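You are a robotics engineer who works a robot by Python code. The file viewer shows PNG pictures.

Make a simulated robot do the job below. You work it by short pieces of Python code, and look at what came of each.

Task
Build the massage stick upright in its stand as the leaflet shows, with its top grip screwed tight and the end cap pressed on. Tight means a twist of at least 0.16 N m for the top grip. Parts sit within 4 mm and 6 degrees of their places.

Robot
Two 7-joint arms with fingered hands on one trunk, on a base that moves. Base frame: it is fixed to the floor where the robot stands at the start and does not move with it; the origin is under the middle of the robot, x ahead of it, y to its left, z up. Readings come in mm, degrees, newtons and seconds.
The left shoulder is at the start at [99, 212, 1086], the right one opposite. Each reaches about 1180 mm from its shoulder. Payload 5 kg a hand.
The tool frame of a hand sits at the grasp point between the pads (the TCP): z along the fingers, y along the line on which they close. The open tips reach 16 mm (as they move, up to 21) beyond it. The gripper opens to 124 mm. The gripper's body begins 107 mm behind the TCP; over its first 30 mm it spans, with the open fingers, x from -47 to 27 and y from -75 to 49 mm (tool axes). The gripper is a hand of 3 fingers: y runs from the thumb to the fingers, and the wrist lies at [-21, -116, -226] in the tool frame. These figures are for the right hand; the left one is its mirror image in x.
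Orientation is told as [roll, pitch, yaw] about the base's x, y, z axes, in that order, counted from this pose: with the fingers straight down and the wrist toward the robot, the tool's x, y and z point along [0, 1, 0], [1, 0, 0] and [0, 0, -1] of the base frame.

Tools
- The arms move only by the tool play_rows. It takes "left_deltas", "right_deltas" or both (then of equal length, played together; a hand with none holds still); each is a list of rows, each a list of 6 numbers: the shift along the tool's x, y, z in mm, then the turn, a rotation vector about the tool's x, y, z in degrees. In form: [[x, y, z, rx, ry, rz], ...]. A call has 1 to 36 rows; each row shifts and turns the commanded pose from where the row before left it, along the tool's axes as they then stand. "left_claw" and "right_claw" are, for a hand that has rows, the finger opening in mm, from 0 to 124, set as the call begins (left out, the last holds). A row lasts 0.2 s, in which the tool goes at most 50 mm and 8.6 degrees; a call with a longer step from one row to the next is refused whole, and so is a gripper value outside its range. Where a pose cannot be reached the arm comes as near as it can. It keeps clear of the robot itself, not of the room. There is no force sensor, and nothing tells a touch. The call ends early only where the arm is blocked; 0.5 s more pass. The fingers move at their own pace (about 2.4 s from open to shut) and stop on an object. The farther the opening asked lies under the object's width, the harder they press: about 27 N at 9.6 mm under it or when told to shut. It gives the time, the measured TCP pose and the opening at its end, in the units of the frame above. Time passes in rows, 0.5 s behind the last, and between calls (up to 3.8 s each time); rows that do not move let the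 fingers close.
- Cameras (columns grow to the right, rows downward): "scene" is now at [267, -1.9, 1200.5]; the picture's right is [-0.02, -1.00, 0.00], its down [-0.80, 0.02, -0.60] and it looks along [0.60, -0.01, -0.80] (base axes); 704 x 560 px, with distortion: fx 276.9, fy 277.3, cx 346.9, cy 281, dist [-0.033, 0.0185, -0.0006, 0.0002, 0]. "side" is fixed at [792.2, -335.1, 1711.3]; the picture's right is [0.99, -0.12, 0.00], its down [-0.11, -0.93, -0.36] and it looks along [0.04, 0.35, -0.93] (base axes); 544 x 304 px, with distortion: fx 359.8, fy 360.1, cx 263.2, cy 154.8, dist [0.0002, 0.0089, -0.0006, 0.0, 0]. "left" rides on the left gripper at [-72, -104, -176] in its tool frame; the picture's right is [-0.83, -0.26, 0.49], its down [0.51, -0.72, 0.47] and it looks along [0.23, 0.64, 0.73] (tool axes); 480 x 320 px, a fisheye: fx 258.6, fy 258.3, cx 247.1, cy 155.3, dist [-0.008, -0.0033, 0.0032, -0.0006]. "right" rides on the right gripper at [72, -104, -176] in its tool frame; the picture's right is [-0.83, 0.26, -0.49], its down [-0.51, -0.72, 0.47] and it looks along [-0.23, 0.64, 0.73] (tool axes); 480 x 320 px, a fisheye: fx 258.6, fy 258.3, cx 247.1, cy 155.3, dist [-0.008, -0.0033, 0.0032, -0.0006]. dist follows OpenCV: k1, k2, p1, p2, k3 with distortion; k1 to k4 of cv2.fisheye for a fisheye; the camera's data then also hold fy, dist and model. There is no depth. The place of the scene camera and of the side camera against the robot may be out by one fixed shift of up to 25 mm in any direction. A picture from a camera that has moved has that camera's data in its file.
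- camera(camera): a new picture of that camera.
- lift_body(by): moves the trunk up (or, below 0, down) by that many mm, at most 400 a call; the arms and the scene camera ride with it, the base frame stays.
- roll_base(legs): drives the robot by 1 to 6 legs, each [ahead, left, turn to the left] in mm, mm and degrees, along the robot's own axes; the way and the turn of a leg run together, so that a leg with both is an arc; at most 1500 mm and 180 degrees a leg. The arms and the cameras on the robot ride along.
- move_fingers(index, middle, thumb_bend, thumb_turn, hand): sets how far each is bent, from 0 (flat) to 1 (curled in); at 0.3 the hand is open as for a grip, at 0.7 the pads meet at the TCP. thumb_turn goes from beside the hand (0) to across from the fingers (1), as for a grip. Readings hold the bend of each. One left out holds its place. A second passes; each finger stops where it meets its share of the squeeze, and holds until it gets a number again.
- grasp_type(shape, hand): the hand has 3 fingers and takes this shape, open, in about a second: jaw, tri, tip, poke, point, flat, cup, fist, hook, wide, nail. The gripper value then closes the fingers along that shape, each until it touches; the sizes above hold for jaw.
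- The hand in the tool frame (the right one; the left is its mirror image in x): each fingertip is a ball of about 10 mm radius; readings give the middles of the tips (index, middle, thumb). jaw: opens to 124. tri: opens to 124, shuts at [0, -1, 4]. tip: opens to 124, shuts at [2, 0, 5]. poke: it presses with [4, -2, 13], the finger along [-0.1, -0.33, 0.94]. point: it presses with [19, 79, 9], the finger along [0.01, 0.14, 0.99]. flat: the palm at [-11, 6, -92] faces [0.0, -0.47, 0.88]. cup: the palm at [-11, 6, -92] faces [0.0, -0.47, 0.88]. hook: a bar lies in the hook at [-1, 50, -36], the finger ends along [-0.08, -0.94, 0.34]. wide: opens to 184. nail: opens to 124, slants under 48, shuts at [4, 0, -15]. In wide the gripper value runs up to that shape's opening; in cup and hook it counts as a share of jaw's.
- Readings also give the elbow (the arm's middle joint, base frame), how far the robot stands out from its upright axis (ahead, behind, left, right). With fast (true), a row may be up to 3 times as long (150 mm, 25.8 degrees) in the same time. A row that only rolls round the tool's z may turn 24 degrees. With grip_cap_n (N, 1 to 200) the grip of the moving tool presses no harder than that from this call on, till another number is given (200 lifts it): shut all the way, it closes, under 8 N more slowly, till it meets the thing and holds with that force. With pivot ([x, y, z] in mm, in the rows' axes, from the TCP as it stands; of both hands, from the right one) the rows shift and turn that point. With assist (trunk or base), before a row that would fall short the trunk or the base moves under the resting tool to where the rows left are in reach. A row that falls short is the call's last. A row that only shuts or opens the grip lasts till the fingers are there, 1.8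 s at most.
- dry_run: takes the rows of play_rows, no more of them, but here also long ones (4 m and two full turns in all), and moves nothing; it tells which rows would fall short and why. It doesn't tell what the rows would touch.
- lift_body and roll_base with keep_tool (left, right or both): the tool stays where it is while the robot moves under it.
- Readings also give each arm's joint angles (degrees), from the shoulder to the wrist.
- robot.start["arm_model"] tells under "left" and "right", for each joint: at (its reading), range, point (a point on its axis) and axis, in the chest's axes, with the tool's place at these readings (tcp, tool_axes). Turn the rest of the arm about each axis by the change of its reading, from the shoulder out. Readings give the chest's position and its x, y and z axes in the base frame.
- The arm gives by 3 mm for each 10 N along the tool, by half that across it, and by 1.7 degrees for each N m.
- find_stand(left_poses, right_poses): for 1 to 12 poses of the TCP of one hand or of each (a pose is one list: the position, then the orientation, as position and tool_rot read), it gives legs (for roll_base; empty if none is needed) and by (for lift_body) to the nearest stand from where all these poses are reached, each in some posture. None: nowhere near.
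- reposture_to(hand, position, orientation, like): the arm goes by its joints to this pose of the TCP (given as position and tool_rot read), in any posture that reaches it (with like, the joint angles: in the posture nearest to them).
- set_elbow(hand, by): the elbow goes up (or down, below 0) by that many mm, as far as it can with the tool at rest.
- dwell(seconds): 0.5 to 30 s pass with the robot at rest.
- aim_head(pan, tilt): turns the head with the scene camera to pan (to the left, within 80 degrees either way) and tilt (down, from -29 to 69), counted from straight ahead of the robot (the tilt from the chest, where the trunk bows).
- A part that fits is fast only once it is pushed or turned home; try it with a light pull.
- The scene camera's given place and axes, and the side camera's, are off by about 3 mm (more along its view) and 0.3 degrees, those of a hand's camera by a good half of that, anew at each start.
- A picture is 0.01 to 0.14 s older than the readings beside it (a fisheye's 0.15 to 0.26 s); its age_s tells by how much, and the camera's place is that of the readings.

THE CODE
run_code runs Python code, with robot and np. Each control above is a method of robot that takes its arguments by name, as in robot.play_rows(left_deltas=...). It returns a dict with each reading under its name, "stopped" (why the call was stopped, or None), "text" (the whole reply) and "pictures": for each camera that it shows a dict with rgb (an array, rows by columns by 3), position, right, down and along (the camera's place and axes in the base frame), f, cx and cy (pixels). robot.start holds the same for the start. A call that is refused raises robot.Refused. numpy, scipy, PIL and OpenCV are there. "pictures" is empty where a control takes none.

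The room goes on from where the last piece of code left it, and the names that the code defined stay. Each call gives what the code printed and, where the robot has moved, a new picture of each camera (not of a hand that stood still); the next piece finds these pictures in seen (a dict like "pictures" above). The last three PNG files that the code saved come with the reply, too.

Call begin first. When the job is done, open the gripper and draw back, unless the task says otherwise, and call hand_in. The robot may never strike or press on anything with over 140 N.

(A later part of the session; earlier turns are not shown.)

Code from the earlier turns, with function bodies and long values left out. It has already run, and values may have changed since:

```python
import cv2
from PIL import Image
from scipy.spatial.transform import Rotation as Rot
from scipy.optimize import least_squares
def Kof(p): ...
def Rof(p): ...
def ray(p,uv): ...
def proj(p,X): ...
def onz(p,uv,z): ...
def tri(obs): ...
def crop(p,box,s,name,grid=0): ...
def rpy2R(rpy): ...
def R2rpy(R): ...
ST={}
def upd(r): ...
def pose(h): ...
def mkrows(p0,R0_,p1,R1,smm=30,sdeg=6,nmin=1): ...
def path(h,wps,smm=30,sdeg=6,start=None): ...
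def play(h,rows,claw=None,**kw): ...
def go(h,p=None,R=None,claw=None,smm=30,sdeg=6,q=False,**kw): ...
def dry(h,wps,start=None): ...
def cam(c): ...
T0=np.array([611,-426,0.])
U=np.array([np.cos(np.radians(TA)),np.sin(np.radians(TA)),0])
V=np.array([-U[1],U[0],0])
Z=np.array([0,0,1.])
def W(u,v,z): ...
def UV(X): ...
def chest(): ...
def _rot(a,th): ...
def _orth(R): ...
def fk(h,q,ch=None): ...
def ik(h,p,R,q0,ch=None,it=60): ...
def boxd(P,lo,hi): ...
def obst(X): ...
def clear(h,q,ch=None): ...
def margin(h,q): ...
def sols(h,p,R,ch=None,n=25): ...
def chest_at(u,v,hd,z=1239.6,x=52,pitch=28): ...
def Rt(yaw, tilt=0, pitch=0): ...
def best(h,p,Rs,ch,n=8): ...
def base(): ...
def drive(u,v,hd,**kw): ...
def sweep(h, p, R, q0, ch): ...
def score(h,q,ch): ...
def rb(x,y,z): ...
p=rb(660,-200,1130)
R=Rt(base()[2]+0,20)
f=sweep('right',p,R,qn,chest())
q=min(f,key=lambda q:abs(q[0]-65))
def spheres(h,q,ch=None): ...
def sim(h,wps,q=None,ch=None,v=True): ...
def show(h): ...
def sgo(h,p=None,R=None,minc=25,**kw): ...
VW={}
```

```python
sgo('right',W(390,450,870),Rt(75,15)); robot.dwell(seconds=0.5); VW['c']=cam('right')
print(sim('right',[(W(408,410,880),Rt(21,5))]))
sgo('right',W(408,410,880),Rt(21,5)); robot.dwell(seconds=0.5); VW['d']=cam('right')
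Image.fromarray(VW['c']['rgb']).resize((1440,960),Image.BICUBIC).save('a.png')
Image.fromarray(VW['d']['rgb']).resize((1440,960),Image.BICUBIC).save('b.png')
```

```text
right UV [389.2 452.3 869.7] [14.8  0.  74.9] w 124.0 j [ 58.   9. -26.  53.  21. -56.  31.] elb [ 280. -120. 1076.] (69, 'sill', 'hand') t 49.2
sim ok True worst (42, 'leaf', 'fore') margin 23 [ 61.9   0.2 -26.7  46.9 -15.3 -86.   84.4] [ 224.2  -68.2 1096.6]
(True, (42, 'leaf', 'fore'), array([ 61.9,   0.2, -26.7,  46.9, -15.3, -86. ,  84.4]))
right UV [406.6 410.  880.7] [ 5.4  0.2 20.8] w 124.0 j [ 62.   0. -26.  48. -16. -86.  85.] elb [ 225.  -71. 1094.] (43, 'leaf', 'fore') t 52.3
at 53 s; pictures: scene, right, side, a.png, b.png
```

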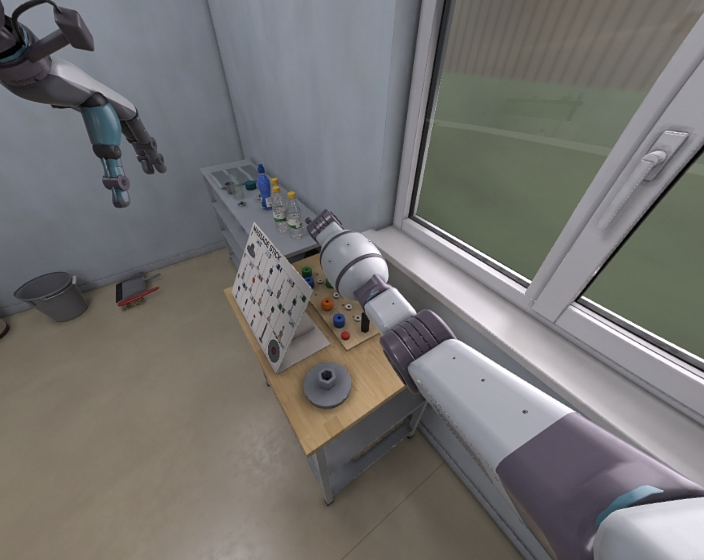

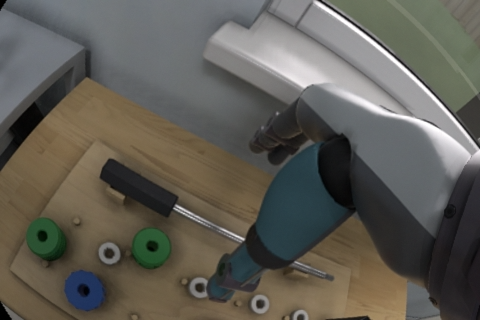

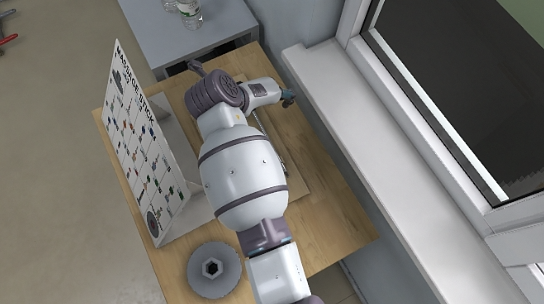

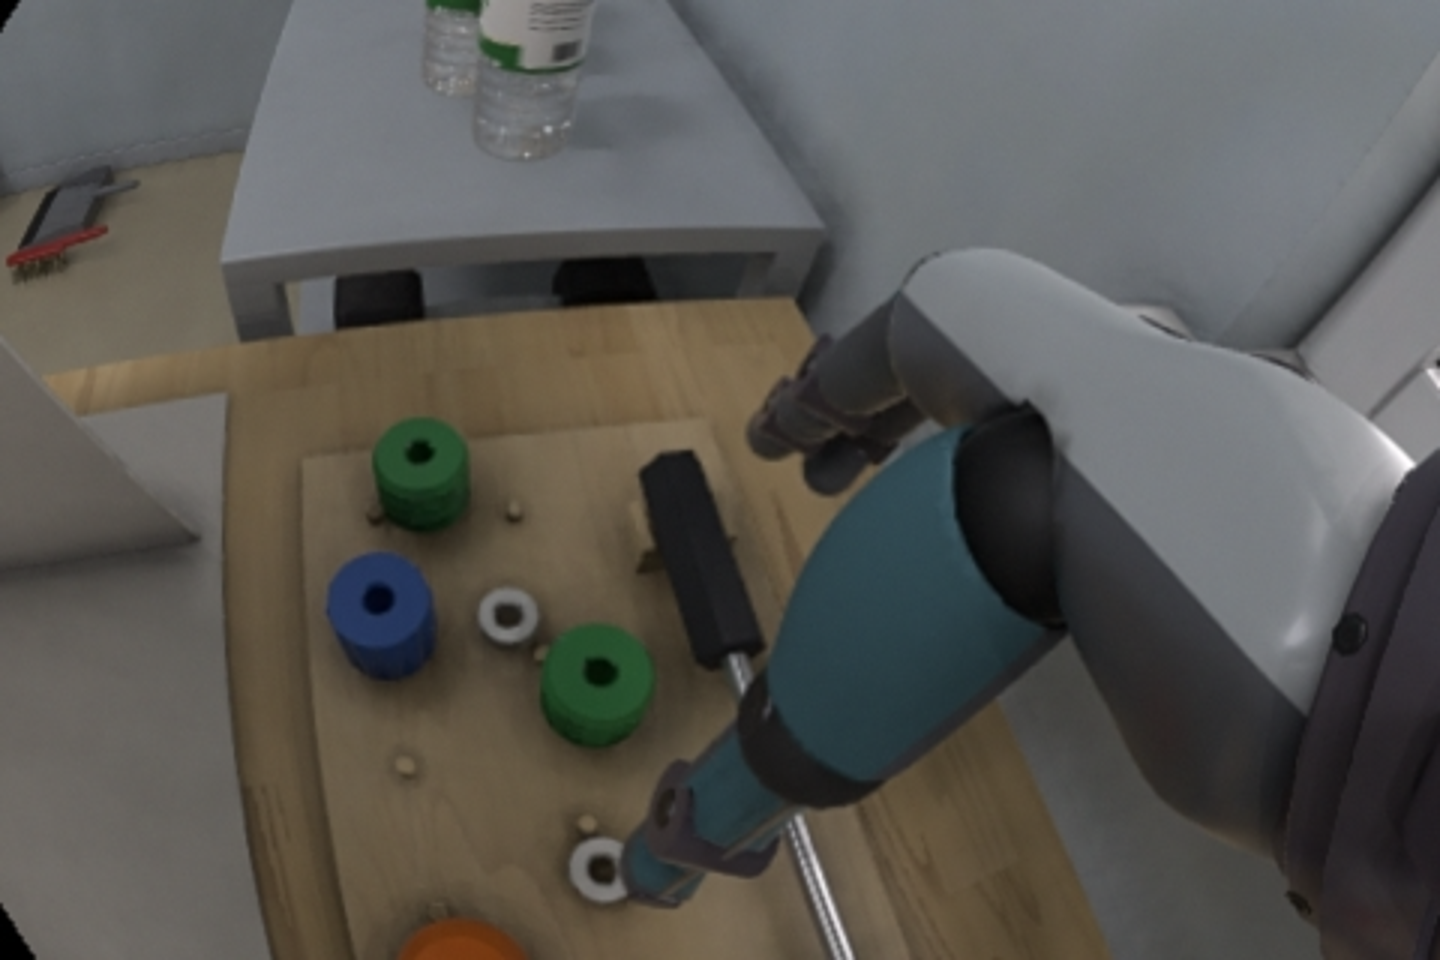

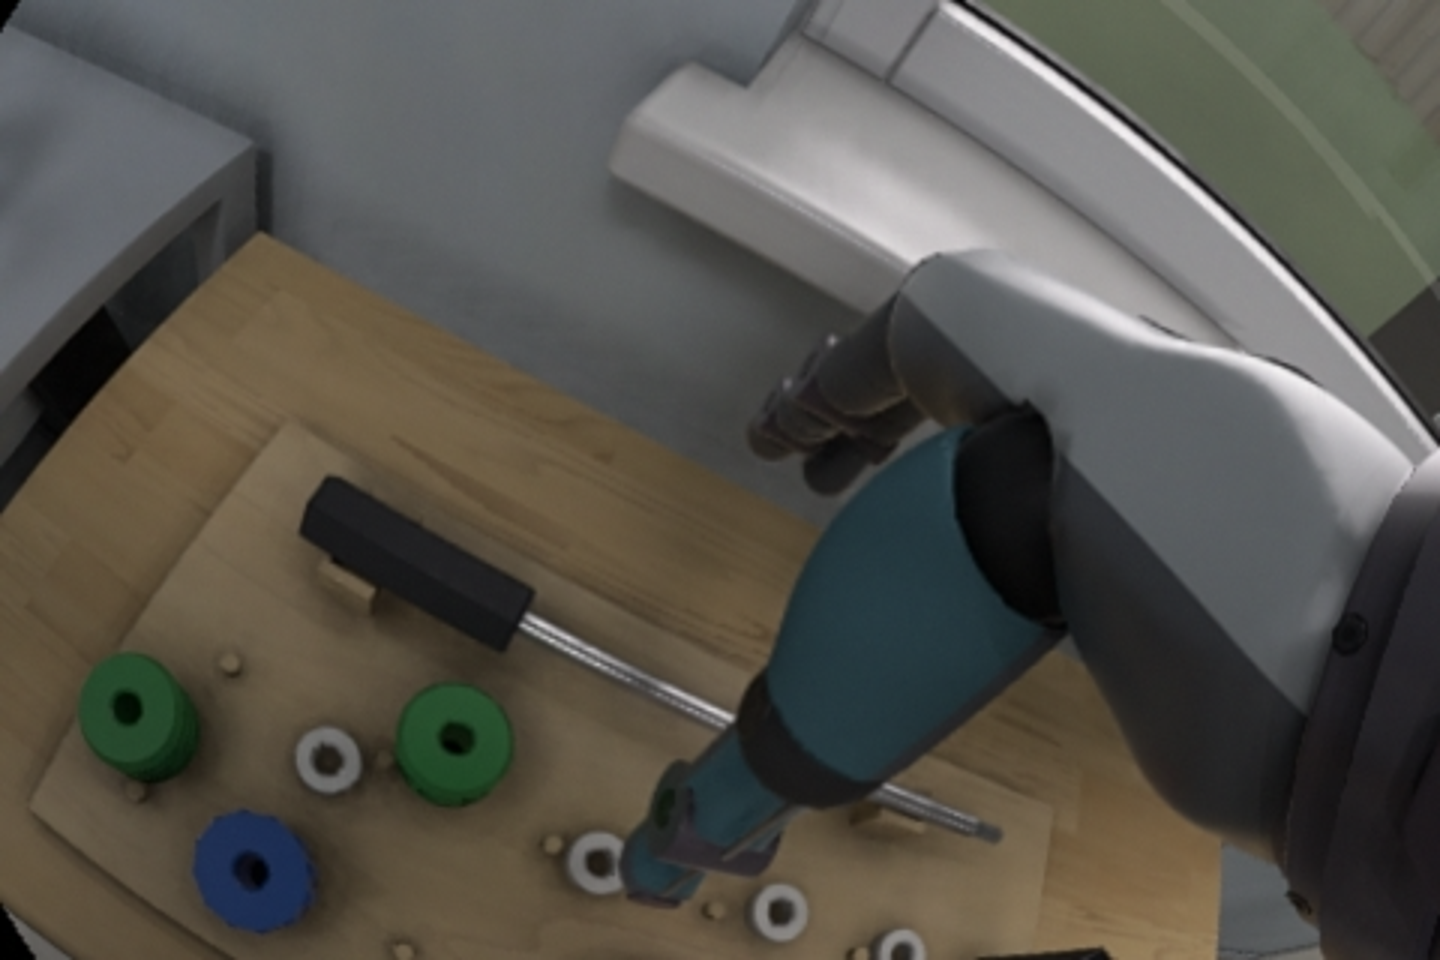

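```python
def t3(d,s=3): 
    X,e=tri([(VW[k],((x+.5)/s-.5,(y+.5)/s-.5)) for k,(x,y) in d.items()]); return X,e
F=dict(
 g1=dict(a=(619,153),b=(525,274),c=(420,453),d=(127,706)),
 b2=dict(a=(592,194),b=(480,347),c=(378,597),d=(250,871)),
 s4=dict(a=(653,224),b=(569,381),c=(508,614),d=(328,760)),
 g2=dict(a=(695,229),b=(623,402),c=(600,670),d=(457,738)),
 s3=dict(a=(680,311),b=(598,540),c=(601,868),d=(598,862)),
 o=dict(a=(599,312),b=(471,575)),
 s2=dict(a=(703,391),b=(626,687),d=(780,912)),
 s1=dict(b=(632,825),d=(901,955)),
 b1=dict(a=(598,417),b=(461,778)),
 red=dict(a=(581,526),b=(451,927)),
 grip=dict(a=(738,457),b=(650,945)),
 tip=dict(b=(806,868),d=(1000,835)),
 junc=dict(a=(765,240),b=(722,414),c=(735,655),d=(521,621)),
 trayFL=dict(b=(440,287),c=(303,459),d=(31,806)),
 trayFR=dict(c=(706,419),d=(291,421)),
 peg1=dict(a=(661,197),b=(588,327),c=(514,510),d=(230,663)),
 peg2=dict(a=(589,267),b=(476,466),c=(405,766),d=(402,949)),
 peg3=dict(a=(685,370),b=(604,640),d=(713,910)),
 peg4=dict(b=(616,785),d=(858,953)),
 peg5=dict(b=(595,513),c=(587,823),d=(553,844)),
 peg6=dict(c=(541,653),d=(385,760)),
 peg7=dict(c=(375,515),d=(136,792)),
 gus1=dict(a=(468,419),b=(307,728)),
 gus2=dict(a=(487,194),b=(357,327),c=(198,541)),
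 gus2t=dict(b=(203,38),a=(408,-40)),
 sill=dict(a=(937,80),b=(980,172),d=(628,122)),
 tabFR=dict(a=(838,152),b=(831,229),c=(793,298),d=(262,232)),
 )
PX={}
for k,d in F.items():
    X,e=t3(d);PX[k]=X;print(k,UV(X),e)
def ortho(p,c,z,half,res=0.25,name=None,grid=10):
    n=int(2*half/res); g=(np.arange(n)+.5)*res-half
    uu,vv=np.meshgrid(c[0]+g,c[1]-g)
    X=T0+uu.reshape(-1,1)*U+vv.reshape(-1,1)*V+z*Z
    uv=proj(p,X).astype(np.float32).reshape(n,n,2)
    im=cv2.remap(p['rgb'],uv[...,0],uv[...,1],cv2.INTER_CUBIC)
    if grid:
        for a in np.arange(np.ceil((c[0]-half)/grid)*grid,c[0]+half,grid):
            x=int((a-c[0]+half)/res); cv2.putText(im,str(int(a)),(x-10,12),0,0.35,(255,255,0),1)
            for b in np.arange(np.ceil((c[1]-half)/grid)*grid,c[1]+half,grid):
                y=int((c[1]+half-b)/res); cv2.circle(im,(x,y),1,(255,255,0),-1)
        for b in np.arange(np.ceil((c[1]-half)/grid)*grid,c[1]+half,grid):
            cv2.putText(im,str(int(b)),(0,int((c[1]+half-b)/res)+4),0,0.35,(255,255,0),1)
    if name: Image.fromarray(im).save(name)
    return im
def gam(im,g=0.55): return (255*(im/255.)**g).astype(np.uint8)
crop(gam(VW['c']['rgb']),(195,135,275,240),9,'a.png')
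crop(gam(VW['d']['rgb']),(90,145,200,230),9,'b.png')
crop(gam(VW['b']['rgb']),(210,85,270,155),12,'c.png')
```

```text
g1 [311.4 570.2 811.5] [1.2, 2.1, 0.4, 3.0]
b2 [287.8 511.4 808.6] [0.9, 1.5, 1.3, 2.6]
s4 [335.5 507.4 785. ] [0.6, 1.8, 1.4, 2.8]
g2 [359.9 469.7 807.4] [0.9, 1.1, 1.6, 2.6]
s3 [343.8 406.2 782.3] [0.5, 1.4, 1.7, 2.9]
o [285.6 376.  806.6] [0.3, 0.3]
s2 [349.  331.2 781.9] [0.9, 1.8, 2.5]
s1 [344.2 271.8 783.3] [2.5, 2.5]
b1 [279.7 289.1 806.7] [0.6, 0.6]
red [267.8 235.4 782.5] [0.6, 0.6]
grip [336.  219.7 855.2] [0.3, 0.3]
tip [404.8 242.4 799.3] [2.6, 2.6]
junc [411.5 466.2 801.6] [0.9, 2.0, 1.3, 2.0]
trayFL [257.8 599.9 779. ] [3.5, 0.9, 3.6]
trayFR [448.  590.3 784.4] [1.8, 1.8]
peg1 [348.5 557.3 779.2] [1.3, 1.4, 1.2, 3.2]
peg2 [285.3 458.1 778.1] [1.2, 2.2, 1.5, 3.4]
peg3 [342.3 356.1 776. ] [1.4, 1.9, 2.7]
peg4 [340.8 290.2 779.1] [3.0, 3.0]
peg5 [344.  423.3 780.9] [1.9, 1.6, 2.8]
peg6 [344.8 487.9 792.3] [2.1, 2.1]
peg7 [289.9 563.2 783.9] [1.1, 1.1]
gus1 [204.9 323.1 769.9] [0.2, 0.2]
gus2 [203.8 572.1 771.6] [0.4, 1.2, 1.3]
gus2t [145.6 571.4 971.9] [3.4, 3.4]
sill [527.8 511.3 930. ] [1.4, 0.6, 0.8]
tabFR [543.3 687.1 767.5] [1.8, 2.3, 1.4, 2.3]
at 53 s; pictures: a.png, b.png, c.png
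```

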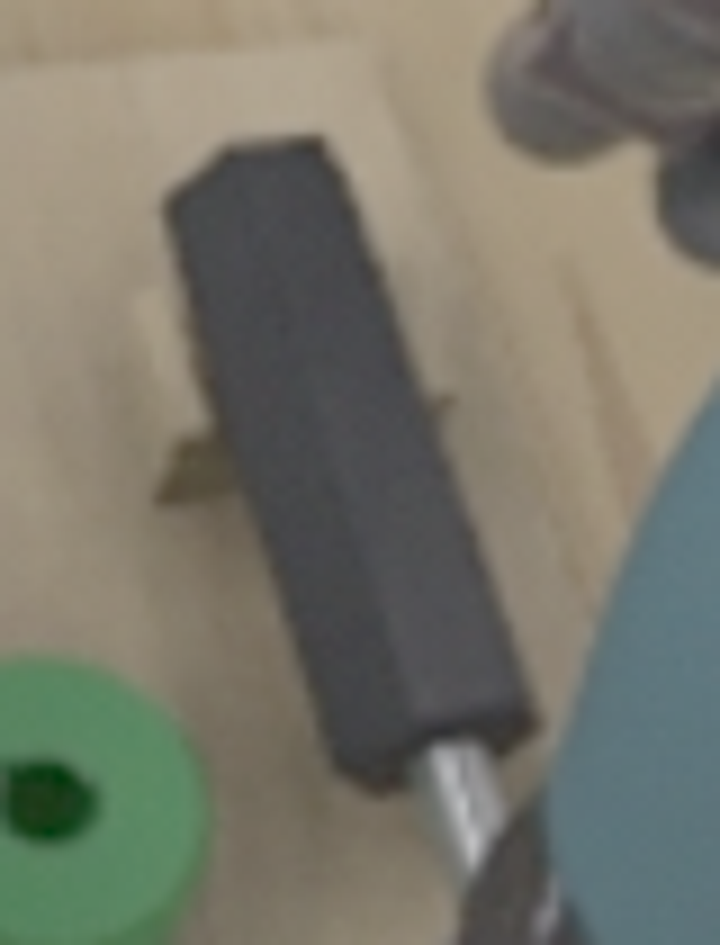

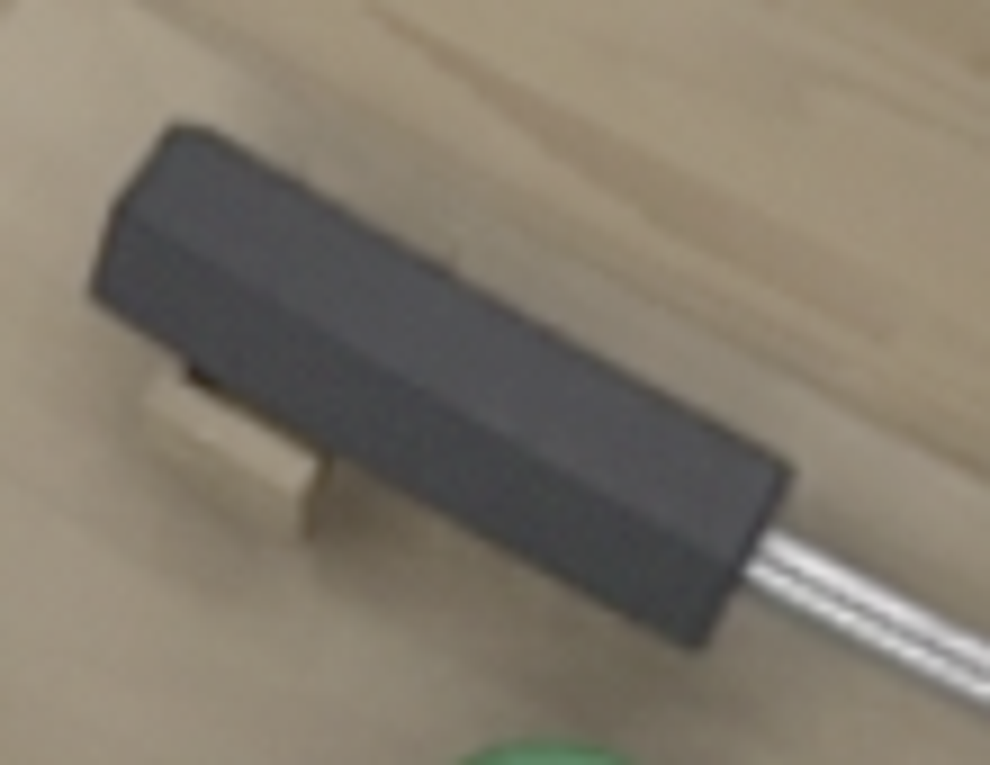

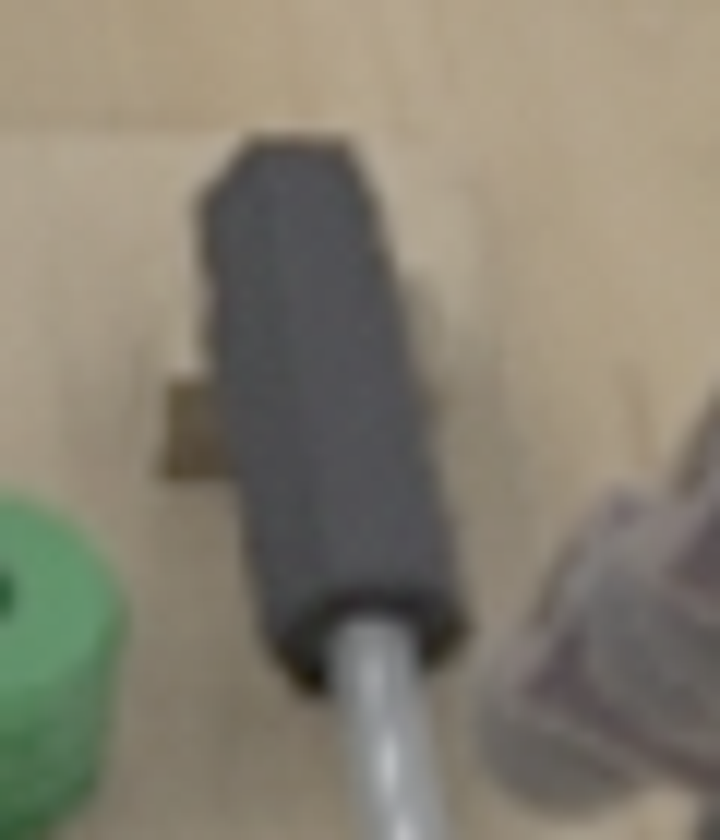

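```python
def adj(p,d):
    # d: shift (camera axes, mm), rotation (camera axes, deg)
    R=Rof(p); q=dict(p); q['position']=np.array(p['position'])+R.T@d[:3]
    R2=(R.T@Rot.from_rotvec(d[3:],degrees=True).as_matrix()).T
    q['right'],q['down'],q['along']=R2; return q
def bundle(F,VW,s=3,sp=0.7,sr=0.12):
    keys=sorted({k for d in F.values() for k in d}); names=list(F)
    x0=np.r_[np.zeros(6+6*len(keys)),np.concatenate([t3(F[n],s)[0] for n in names])]
    def res(x):
        m=x[:6]; r=[m[:3]/1.8,m[3:]/0.18]; Xs=x[6+6*len(keys):].reshape(-1,3)
        for i,k in enumerate(keys):
            d=x[6+6*i:12+6*i]; r+=[d[:3]/sp,d[3:]/sr]; p=adj(VW[k],m+d)
            idx=[j for j,n in enumerate(names) if k in F[n]]
            uv=np.atleast_2d(proj(p,Xs[idx])); ob=(np.array([F[names[j]][k] for j in idx])+.5)/s-.5
            r.append(((uv-ob)/0.4).ravel())
        return np.concatenate(r)
    o=least_squares(res,x0,loss='soft_l1'); x=o.x
    print('cost',o.cost,'mount',x[:6].round(2).tolist())
    for i,k in enumerate(keys): print(k,x[6+6*i:12+6*i].round(2).tolist())
    return x[:6],{k:adj(VW[k],x[:6]+x[6+6*i:12+6*i]) for i,k in enumerate(keys)},dict(zip(names,x[6+6*len(keys):].reshape(-1,3)))
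F2={k:v for k,v in F.items() if k not in('gus2t','junc')}
mount,VA,PX=bundle(F2,VW)
for k,X in PX.items(): print(k,UV(X))
```

```text
cost 24.347550851220618 mount [-0.01, 2.12, -2.39, -0.38, -0.02, -0.1]
a [-0.21, 0.02, 0.11, -0.02, -0.06, 0.01]
b [0.14, 0.11, 0.11, -0.04, 0.09, -0.01]
c [0.39, 0.07, -0.3, 0.04, -0.0, -0.06]
d [-0.31, 0.0, -0.17, -0.05, -0.03, 0.02]
g1 [309.8 573.7 801.1]
b2 [285.4 511.1 801.9]
s4 [334.1 506.8 777.8]
g2 [358.9 468.  801.7]
s3 [342.2 402.9 777.1]
o [284.7 372.9 802.2]
s2 [347.1 327.5 777.5]
s1 [341.8 267.  778.5]
b1 [278.6 284.8 803.8]
red [266.7 230.3 780.5]
grip [335.3 215.  853.6]
tip [403.4 237.1 795.2]
trayFL [254.2 604.1 767.9]
trayFR [452.8 596.6 767.9]
peg1 [347.7 558.5 770.8]
peg2 [282.7 456.5 770.4]
peg3 [340.4 352.7 771.6]
peg4 [338.4 285.6 774.1]
peg5 [342.6 420.5 774.2]
peg6 [343.7 488.3 778. ]
peg7 [285.4 567.9 768.6]
gus1 [203.5 318.7 766.6]
gus2 [201.8 569.6 766.4]
sill [530.  511.8 924.6]
tabFR [547.6 692.2 757.2]
at 53 s; pictures: none, as the robot has not moved
```

```python
def draw(p,box,s,curves,name=None,g=0.7):
    x0,y0,x1,y1=box
    im=np.array(Image.fromarray(gam(p['rgb'],g)).crop(box).resize((int((x1-x0)*s),int((y1-y0)*s)),Image.BICUBIC))
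    for c in curves:
        X,col=c[0],c[1]; pp=c[2] if len(c)>2 else p
        uv=np.atleast_2d(proj(pp,X)); xy=((uv-[x0,y0]+.5)*s-.5)
        if len(xy)==1: cv2.drawMarker(im,tuple(xy[0].round().astype(int).tolist()),col,cv2.MARKER_CROSS,10,1)
        else: cv2.polylines(im,[(xy*16).round().astype(np.int32)],False,col,1,cv2.LINE_AA,4)
    if name: Image.fromarray(im).save(name)
    return im
def circ(c,r,n=Z,N=48):
    n=np.array(n,float)/np.linalg.norm(n);a=np.cross(n,[0.3,0.9,0.1]);a/=np.linalg.norm(a);b=np.cross(n,a);t=np.linspace(0,2*np.pi,N+1)[:,None]
    return np.array(c)+r*(np.cos(t)*a+np.sin(t)*b)
def tips(h):
    p,R=pose(h); return p+np.array(ST[h+'_fingertips'])@R.T
def ball(p,c,r): return circ(c,r,np.array(c)-p['position'])
p=VW['d'];pa=adj(p,mount)
draw(p,(190,100,330,320),5,[(ball(p,t,10),(255,0,0)) for t in tips('right')]+[(ball(p,t,10),(0,255,0),pa) for t in tips('right')],'a.png')
sgo('right',W(330,300,960),Rt(60,10))
sgo('right',W(230,120,900),Rt(90,20)); robot.dwell(seconds=0.5); VW['e']=cam('right')
sgo('right',W(170,110,900),Rt(140,0)); robot.dwell(seconds=0.5); VW['f']=cam('right')
Image.fromarray(VW['e']['rgb']).resize((1440,960),Image.BICUBIC).save('b.png')
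Image.fromarray(VW['f']['rgb']).resize((1440,960),Image.BICUBIC).save('c.png')
```

```text
right UV [328.  297.7 961.2] [ 9.7  0.  60. ] w 124.0 j [ 44.  17. -28.  96.   7. -89.  55.] elb [ 302. -224. 1004.] (99, 'leaf', 'cam') t 55.4
right UV [232.8 118.  899.5] [20.   0.1 90.1] w 124.0 j [ 20.  33. -22. 119.  32. -71.  38.] elb [ 331. -442.  969.] (106, 'sill', 'upper') t 57.6
right UV [169.3 113.1 898.8] [ -0.2  -0.2 140.2] w 124.0 j [ 35.  38. -40. 117.  50. -70.  -5.] elb [ 392. -387. 1022.] (61, 'sill', 'upper') t 60.5
at 61 s; pictures: scene, right, side, a.png, b.png, c.png
```

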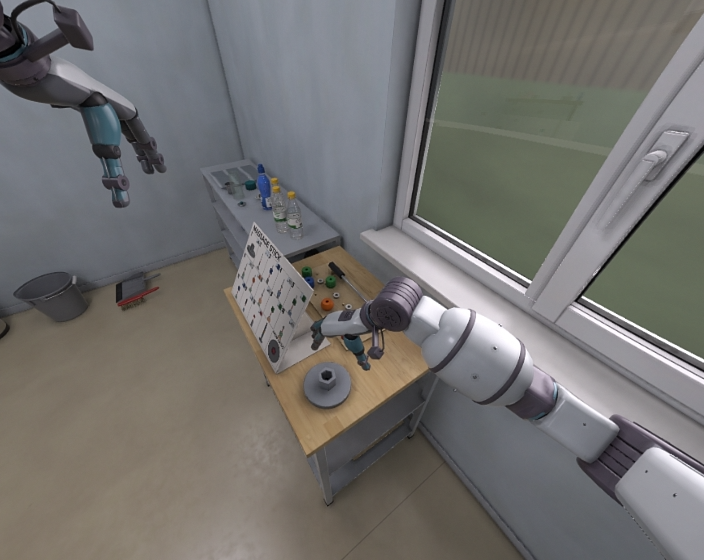

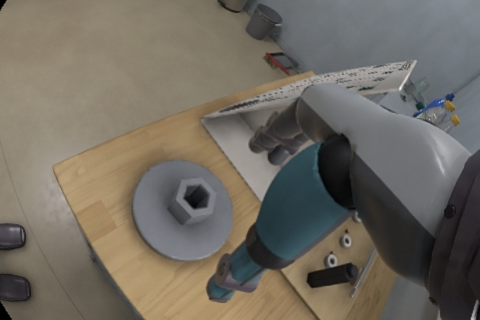

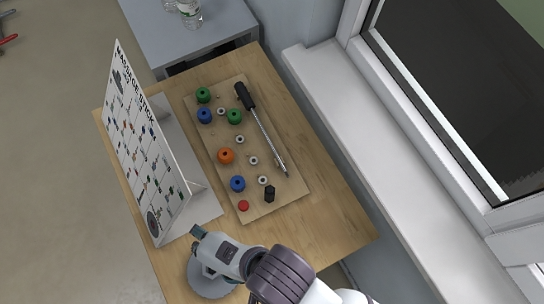

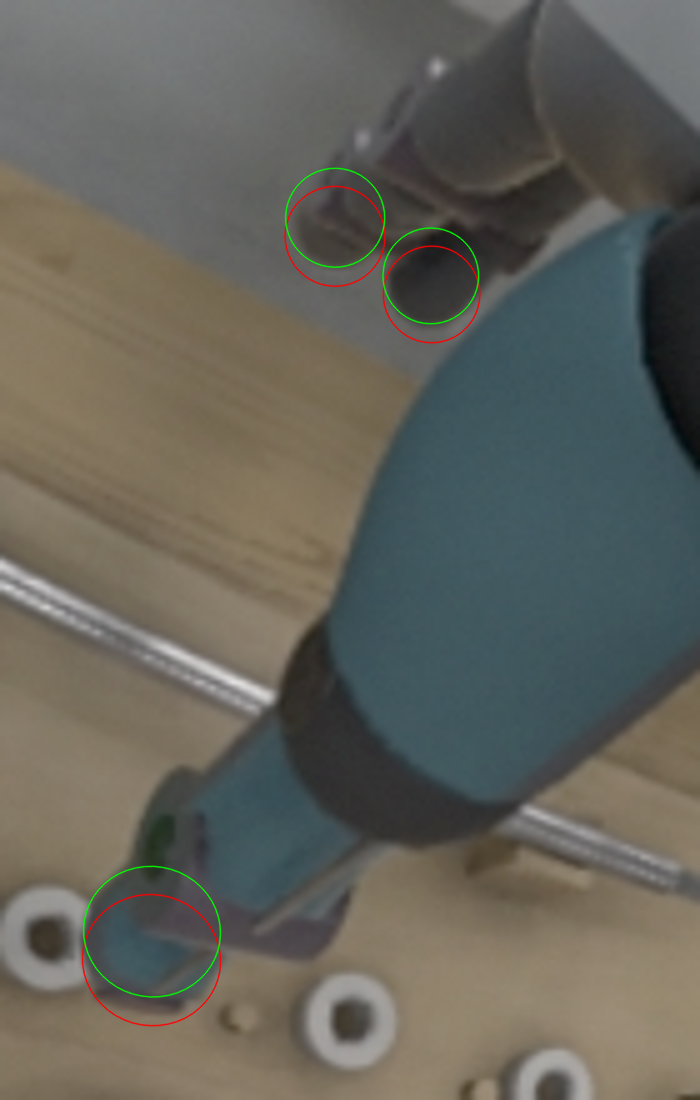

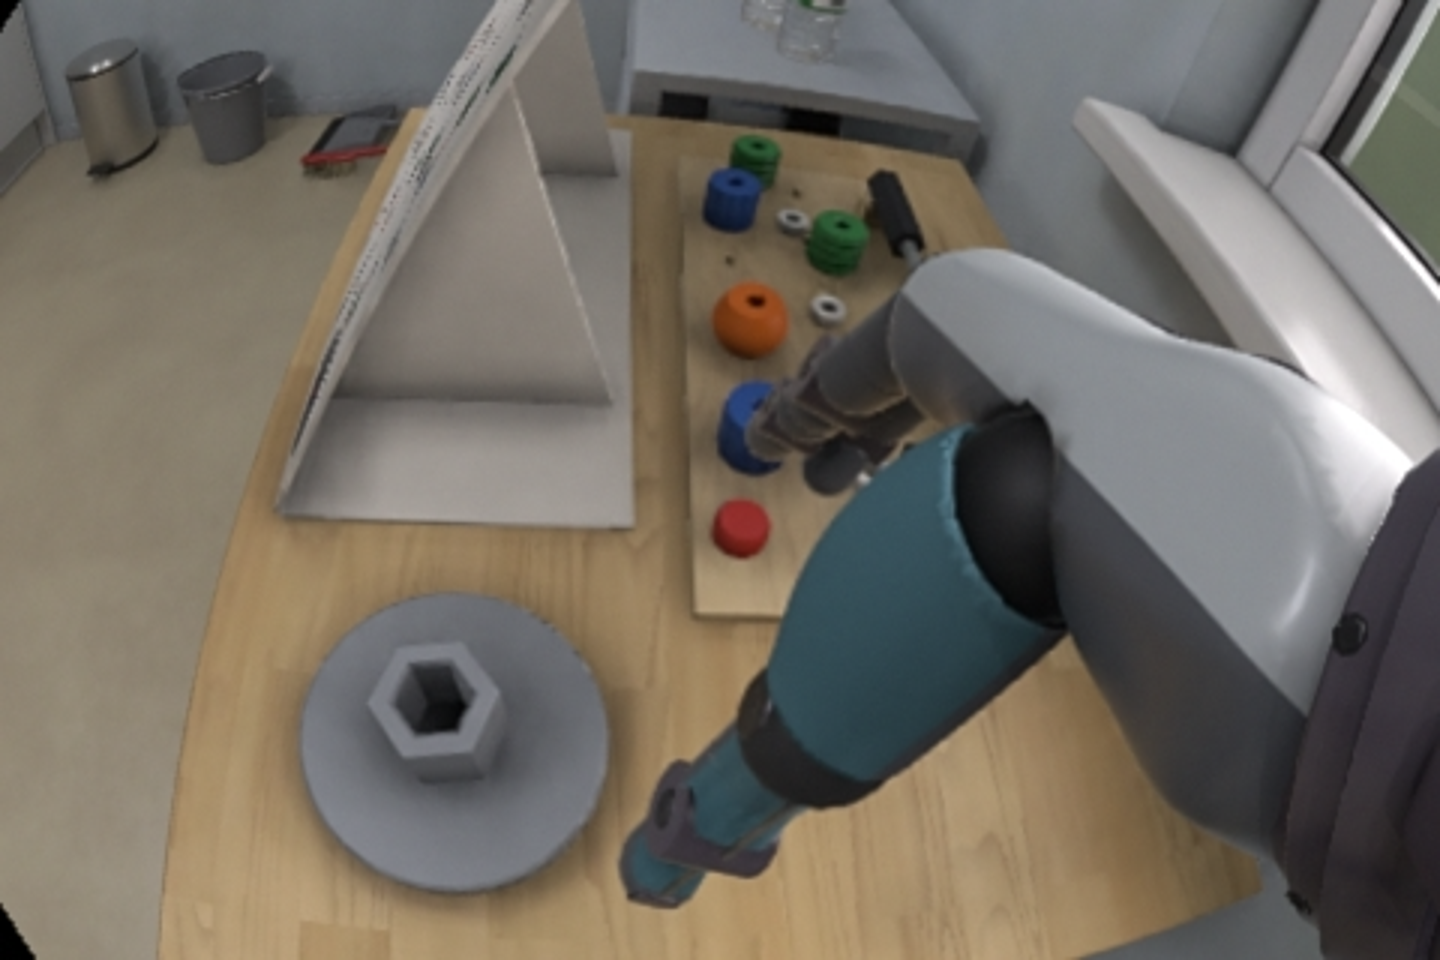

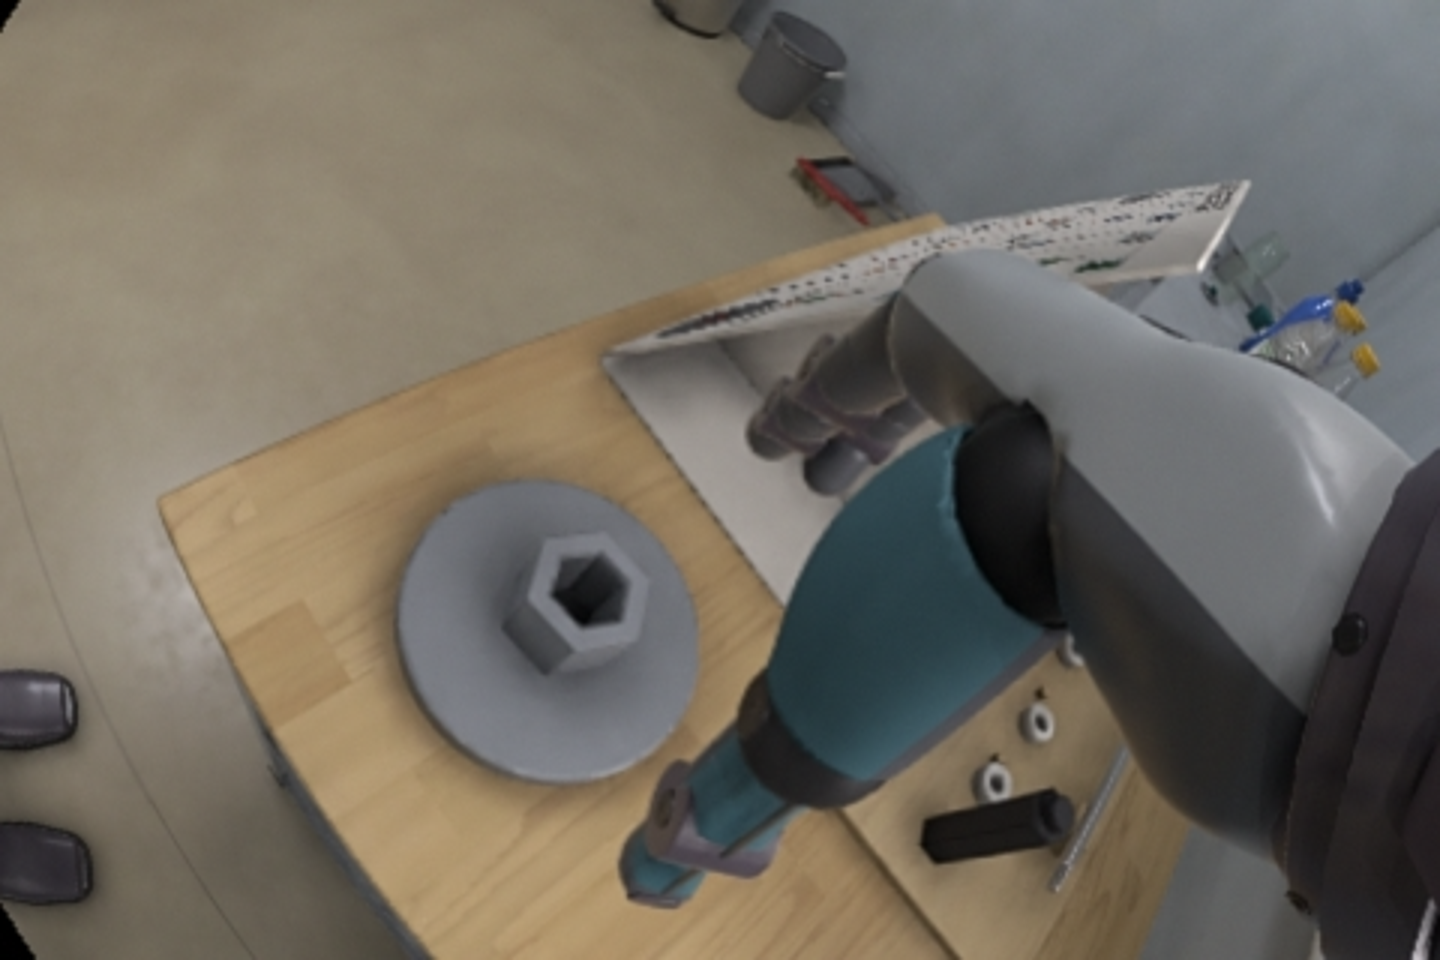

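```python
oe=[(399,646),(463,643),(502,694),(472,752),(404,757),(368,701)];ie=[(412,662),(450,661),(473,699),(454,732),(412,735),(392,698)]
of=[(545,540),(608,534),(648,583),(636,641),(571,651),(526,596)];if_=[(563,557),(603,555),(630,587),(621,622),(580,628),(552,593)]
def px(a,s=3): return (np.array(a)+.5)/s-.5
for nm,le,lf in(('ho',oe,of),('hi',ie,if_)):
    Xe=[onz(adj(VW['e'],mount),px(a),820) for a in le];Xf=[onz(adj(VW['f'],mount),px(a),820) for a in lf]
    for i,x in enumerate(Xe):
        j=np.argmin([np.linalg.norm(x-y) for y in Xf]); F2[nm+str(i)]=dict(e=le[i],f=lf[j])
F2['g1']['e']=(757,144);F2['b2']['e']=(736,179);F2['s4']['e']=(793,219);F2['g2']['e']=(843,225);F2['s3']['e']=(828,307);F2['o']['e']=(756,300);F2['red']['e']=(742,522)
F2['s1']['f']=(997,784);F2['s2']['f']=(1041,722);F2['grip']['f']=(1062,813);F2['tip']['f']=(1055,890)
F2['leafb']=dict(a=(170,545),e=(278,515),f=(603,357))
F2['tabNR']=dict(a=(1142,870),e=(1262,886))
F2['gus1']['e']=(612,404);F2['sill']['e']=(1087,98)
mount,VA,PX=bundle(F2,VW)
for k,X in PX.items(): print(k,UV(X))
```

```text
cost 45.49606030427843 mount [0.78, 0.4, -3.21, -0.34, -0.06, -0.09]
a [-0.05, 0.22, -0.03, -0.04, -0.03, 0.0]
b [0.26, 0.19, -0.04, -0.06, 0.14, -0.01]
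c [0.64, 0.1, -0.38, 0.03, 0.01, -0.07]
d [-0.43, 0.02, -0.43, -0.05, -0.05, 0.02]
e [0.14, -0.38, 0.5, -0.01, 0.02, 0.04]
f [-0.38, -0.11, 0.13, 0.05, -0.1, -0.02]
g1 [310.4 574.  804. ]
b2 [286.2 511.5 804.7]
s4 [334.8 507.7 779.4]
g2 [359.7 468.7 803.6]
s3 [343.  403.7 779.1]
o [285.4 373.4 804.6]
s2 [347.8 328.3 779.3]
s1 [342.8 267.5 779.9]
b1 [279.2 285.5 805.6]
red [267.  231.2 780.7]
grip [335.9 215.7 855.6]
tip [404.5 237.7 796.9]
trayFL [254.9 604.8 770.1]
trayFR [453.5 597.5 769.9]
peg1 [348.4 559.2 772.8]
peg2 [283.4 457.2 772.5]
peg3 [341.1 353.5 773.5]
peg4 [339.2 286.3 775.9]
peg5 [343.3 421.2 776.2]
peg6 [344.4 489.  780.2]
peg7 [286.1 568.5 770.8]
gus1 [203.3 320.4 765.7]
gus2 [202.4 570.4 768.4]
sill [531.1 512.6 926.6]
tabFR [548.4 693.3 759.1]
ho0 [118.  140.7 824.1]
ho1 [141.9 146.1 817.9]
ho2 [157.9 125.4 818.9]
ho3 [146.7 103.7 813.3]
ho4 [122.   98.8 819.1]
ho5 [106.5 119.7 818.5]
hi0 [123.  136.  820.1]
hi1 [138.9 135.4 824.2]
hi2 [149.2 117.7 832.7]
hi3 [141.8 107.6 824. ]
hi4 [126.5 105.  826.8]
hi5 [115.9 121.5 818.9]
leafb [ 26.6 234.4 769.7]
tabNR [541.4  -4.  760. ]
at 61 s; pictures: none, as the robot has not moved
```

```python
from scipy.ndimage import map_coordinates,gaussian_filter
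MOUNT={'right':mount.copy(),'left':np.zeros(6)}
def cam(c):
    p=robot.camera(camera=c)['pictures'][c]
    if c in MOUNT: p=adj(p,MOUNT[c]); p['tcp']=pose(c); p['tips']=tips(c)
    return p
def samp(img,xy): return np.stack([map_coordinates(img[...,k],[xy[...,1],xy[...,0]],order=1,mode='nearest') for k in range(img.shape[2])],-1)
def edgefit(model,x0,views,rads=(4,2.5,1.5,1.2),prior=None,thr=4,v=True,masks=None):
    # model(x,p)-> (points Nx3, tangents Nx3)
    x=np.array(x0,float); ims=[gaussian_filter(p['rgb'].astype(float),(0.5,0.5,0)) for p in views]
    for rad in rads:
        ob=[]
        for vi,(p,im) in enumerate(zip(views,ims)):
            X,T=model(x,p);uv=proj(p,X);t=proj(p,X+0.2*T)-uv;t/=np.linalg.norm(t,axis=1)[:,None]+1e-12;n=np.c_[-t[:,1],t[:,0]]
            s=np.arange(-rad,rad+.01,0.1);P_=uv[:,None]+s[None,:,None]*n[:,None]
            g=np.linalg.norm(samp(im,P_+0.7*n[:,None])-samp(im,P_-0.7*n[:,None]),axis=-1)
            g=gaussian_filter(g,(0,2));i=np.argmax(g*(1-0.25*(s/rad)**2),1);gm=g[np.arange(len(i)),i]
            ok=(gm>thr)&(i>0)&(i<len(s)-1)&(uv[:,0]>2)&(uv[:,0]<im.shape[1]-3)&(uv[:,1]>2)&(uv[:,1]<im.shape[0]-3)
            if masks is not None and masks[vi] is not None: ok&=masks[vi](uv)
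            ob.append((uv+s[i][:,None]*n,n,ok*np.minimum(gm/20,1)**.5))
        def res(y):
            r=[(((proj(p,model(y,p)[0])-o[0])*o[1]).sum(1)*o[2])/0.3 for p,o in zip(views,ob)]
            if prior is not None: r.append(3*(y-np.array(x0))/np.array(prior))
            return np.concatenate(r)
        o=least_squares(res,x,loss='cauchy',f_scale=1.5);x=o.x
    if v: print('fit',x.round(2).tolist(),'med res px',round(0.3*float(np.median(np.abs(o.fun[o.fun!=0]))),2),'n',[int((b[2]>0).sum()) for b in ob])
    return x
def hexpts(c,af,ang,e1=U,e2=V):
    a=np.radians(ang+60*np.arange(7))[:,None]; return c+af/np.sqrt(3)*(np.cos(a)*e1+np.sin(a)*e2)
def segs(P_,n=6,lo=.15):
    t=np.linspace(lo,1-lo,n)[:,None];X=[];T=[]
    for a,b in P_: X.append(a+t*(b-a));T.append(np.tile((b-a)/np.linalg.norm(b-a),(n,1)))
    return np.vstack(X),np.vstack(T)
def poly(P_): return list(zip(P_[:-1],P_[1:]))
def m_sock(x,p):
    c=W(*x[:3]); return segs(poly(hexpts(c,x[3],x[5]))+poly(hexpts(c,x[4],x[5])))
vs=[VA[k] for k in 'aef']
xs=edgefit(m_sock,[132,122,820,45,30,8],vs)
ims=[]
for p in vs:
    c=proj(p,W(*xs[:3])).astype(int)
    ims.append(draw(p,(c[0]-30,c[1]-30,c[0]+30,c[1]+30),8,[(hexpts(W(*xs[:3]),xs[3],xs[5]),(255,0,0)),(hexpts(W(*xs[:3]),xs[4],xs[5]),(255,0,0))]))
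Image.fromarray(np.hstack(ims)).save('a.png')
def rodframe(j,t):
    a=(j-t)/np.linalg.norm(j-t); e1=np.cross(a,Z);e1/=np.linalg.norm(e1); return a,e1,np.cross(e1,a)
def hexsil(c0,c1,af,ang,e1,e2,p,inner=True):
    A=hexpts(c0,af,ang,e1,e2);B=hexpts(c1,af,ang,e1,e2);o=p['position']
    vis=[((A[i]+A[i+1])/2-c0)@(o-A[i])>0 for i in range(6)];S=[]
    v0=(c0-c1)@(o-c0)>0;v1=(c1-c0)@(o-c1)>0
    for i in range(6):
        if vis[i]!=vis[i-1] or(inner and vis[i]):S.append((A[i],B[i]))
        if vis[i]!=v0 or (inner and vis[i]):S.append((A[i],A[i+1]))
        if vis[i]!=v1 or (inner and vis[i]):S.append((B[i],B[i+1]))
    return S
tip=PX['tip'];j=W(411,467,798);a,e1,e2=rodframe(j,tip)
ims=[]
for k in 'bcd':
    p=VA[k];c=proj(p,j+a*40).astype(int)
    ims.append(draw(p,(c[0]-50,c[1]-50,c[0]+50,c[1]+50),5,[(np.array(s),(255,0,0)) for s in hexsil(j,j+a*90,26,0,e1,e2,p)]))
Image.fromarray(np.hstack(ims)).save('b.png')
```

```text
fit [132.22, 121.95, 820.73, 44.33, 28.21, 7.88] med res px 0.1 n [72, 72, 72]
at 61 s; pictures: a.png, b.png
```

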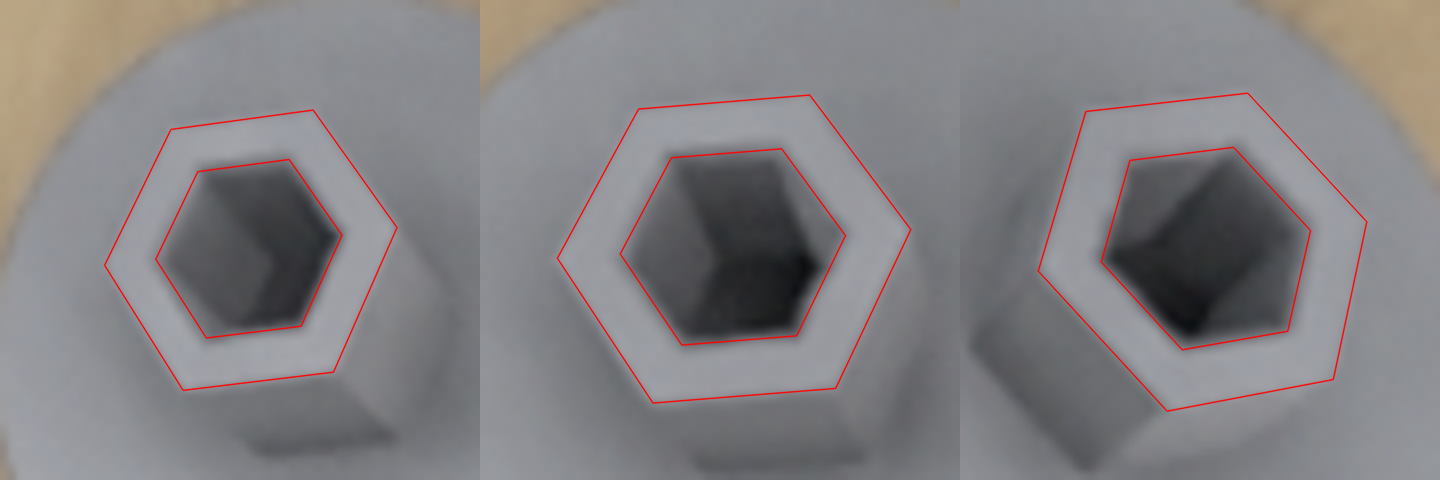

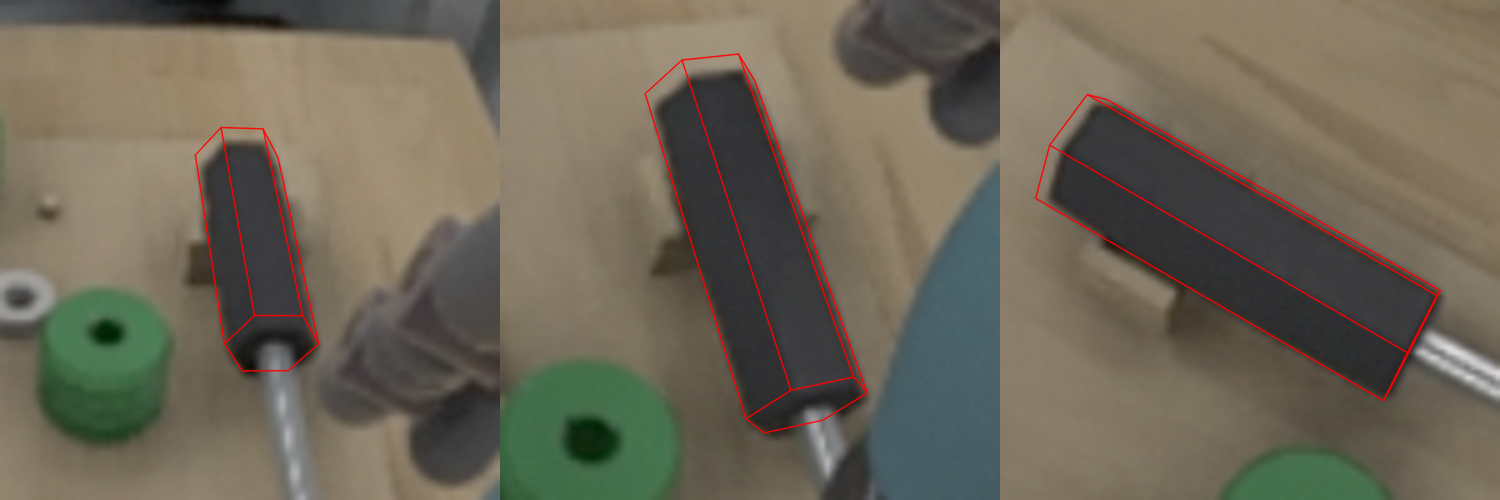

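```python
def hexsil(c0,c1,af,ang,e1,e2,p,inner=True,ref=None):
    A=hexpts(c0,af,ang,e1,e2);B=hexpts(c1,af,ang,e1,e2);o=p['position']
    if ref is None:
        vis=[((A[i]+A[i+1])/2-c0)@(o-A[i])>0 for i in range(6)]
        v0=(c0-c1)@(o-c0)>0;v1=(c1-c0)@(o-c1)>0
    else: vis,v0,v1=ref
    if inner=='ref': return vis,v0,v1
    S=[]
    for i in range(6):
        if vis[i]!=vis[i-1] or(inner and vis[i]):S.append((A[i],B[i]))
        if vis[i]!=v0 or (inner and vis[i]):S.append((A[i],A[i+1]))
        if vis[i]!=v1 or (inner and vis[i]):S.append((B[i],B[i+1]))
    return S
def hh(x):
    j=W(*x[:3]);k=W(*x[3:6]);a,e1,e2=rodframe(k,j);return j,k,x[6],x[7],e1,e2
x0=[411,467,797,413,552,797,24.5,0]
def m_h(x,p): return segs(hexsil(*hh(x),p,False,hexsil(*hh(x0),p,'ref')))
vs=[VA[k] for k in 'bcd']
xh=edgefit(m_h,x0,vs)
ims=[]
for p in vs:
    c=proj(p,j+a*40).astype(int)
    ims.append(draw(p,(c[0]-50,c[1]-50,c[0]+50,c[1]+50),5,[(np.array(s),(255,0,0)) for s in hexsil(*hh(xh),p)]))
Image.fromarray(np.hstack(ims)).save('b.png')
crop(VA['b'],(255,255,285,300),16,'a.png')
crop(VA['d'],(280,250,345,290),14,'c.png')
```

```text
fit [411.76, 466.08, 796.45, 415.78, 555.51, 793.17, 25.65, 1.54] med res px 0.1 n [48, 47, 48]
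at 61 s; pictures: b.png, a.png, c.png
```

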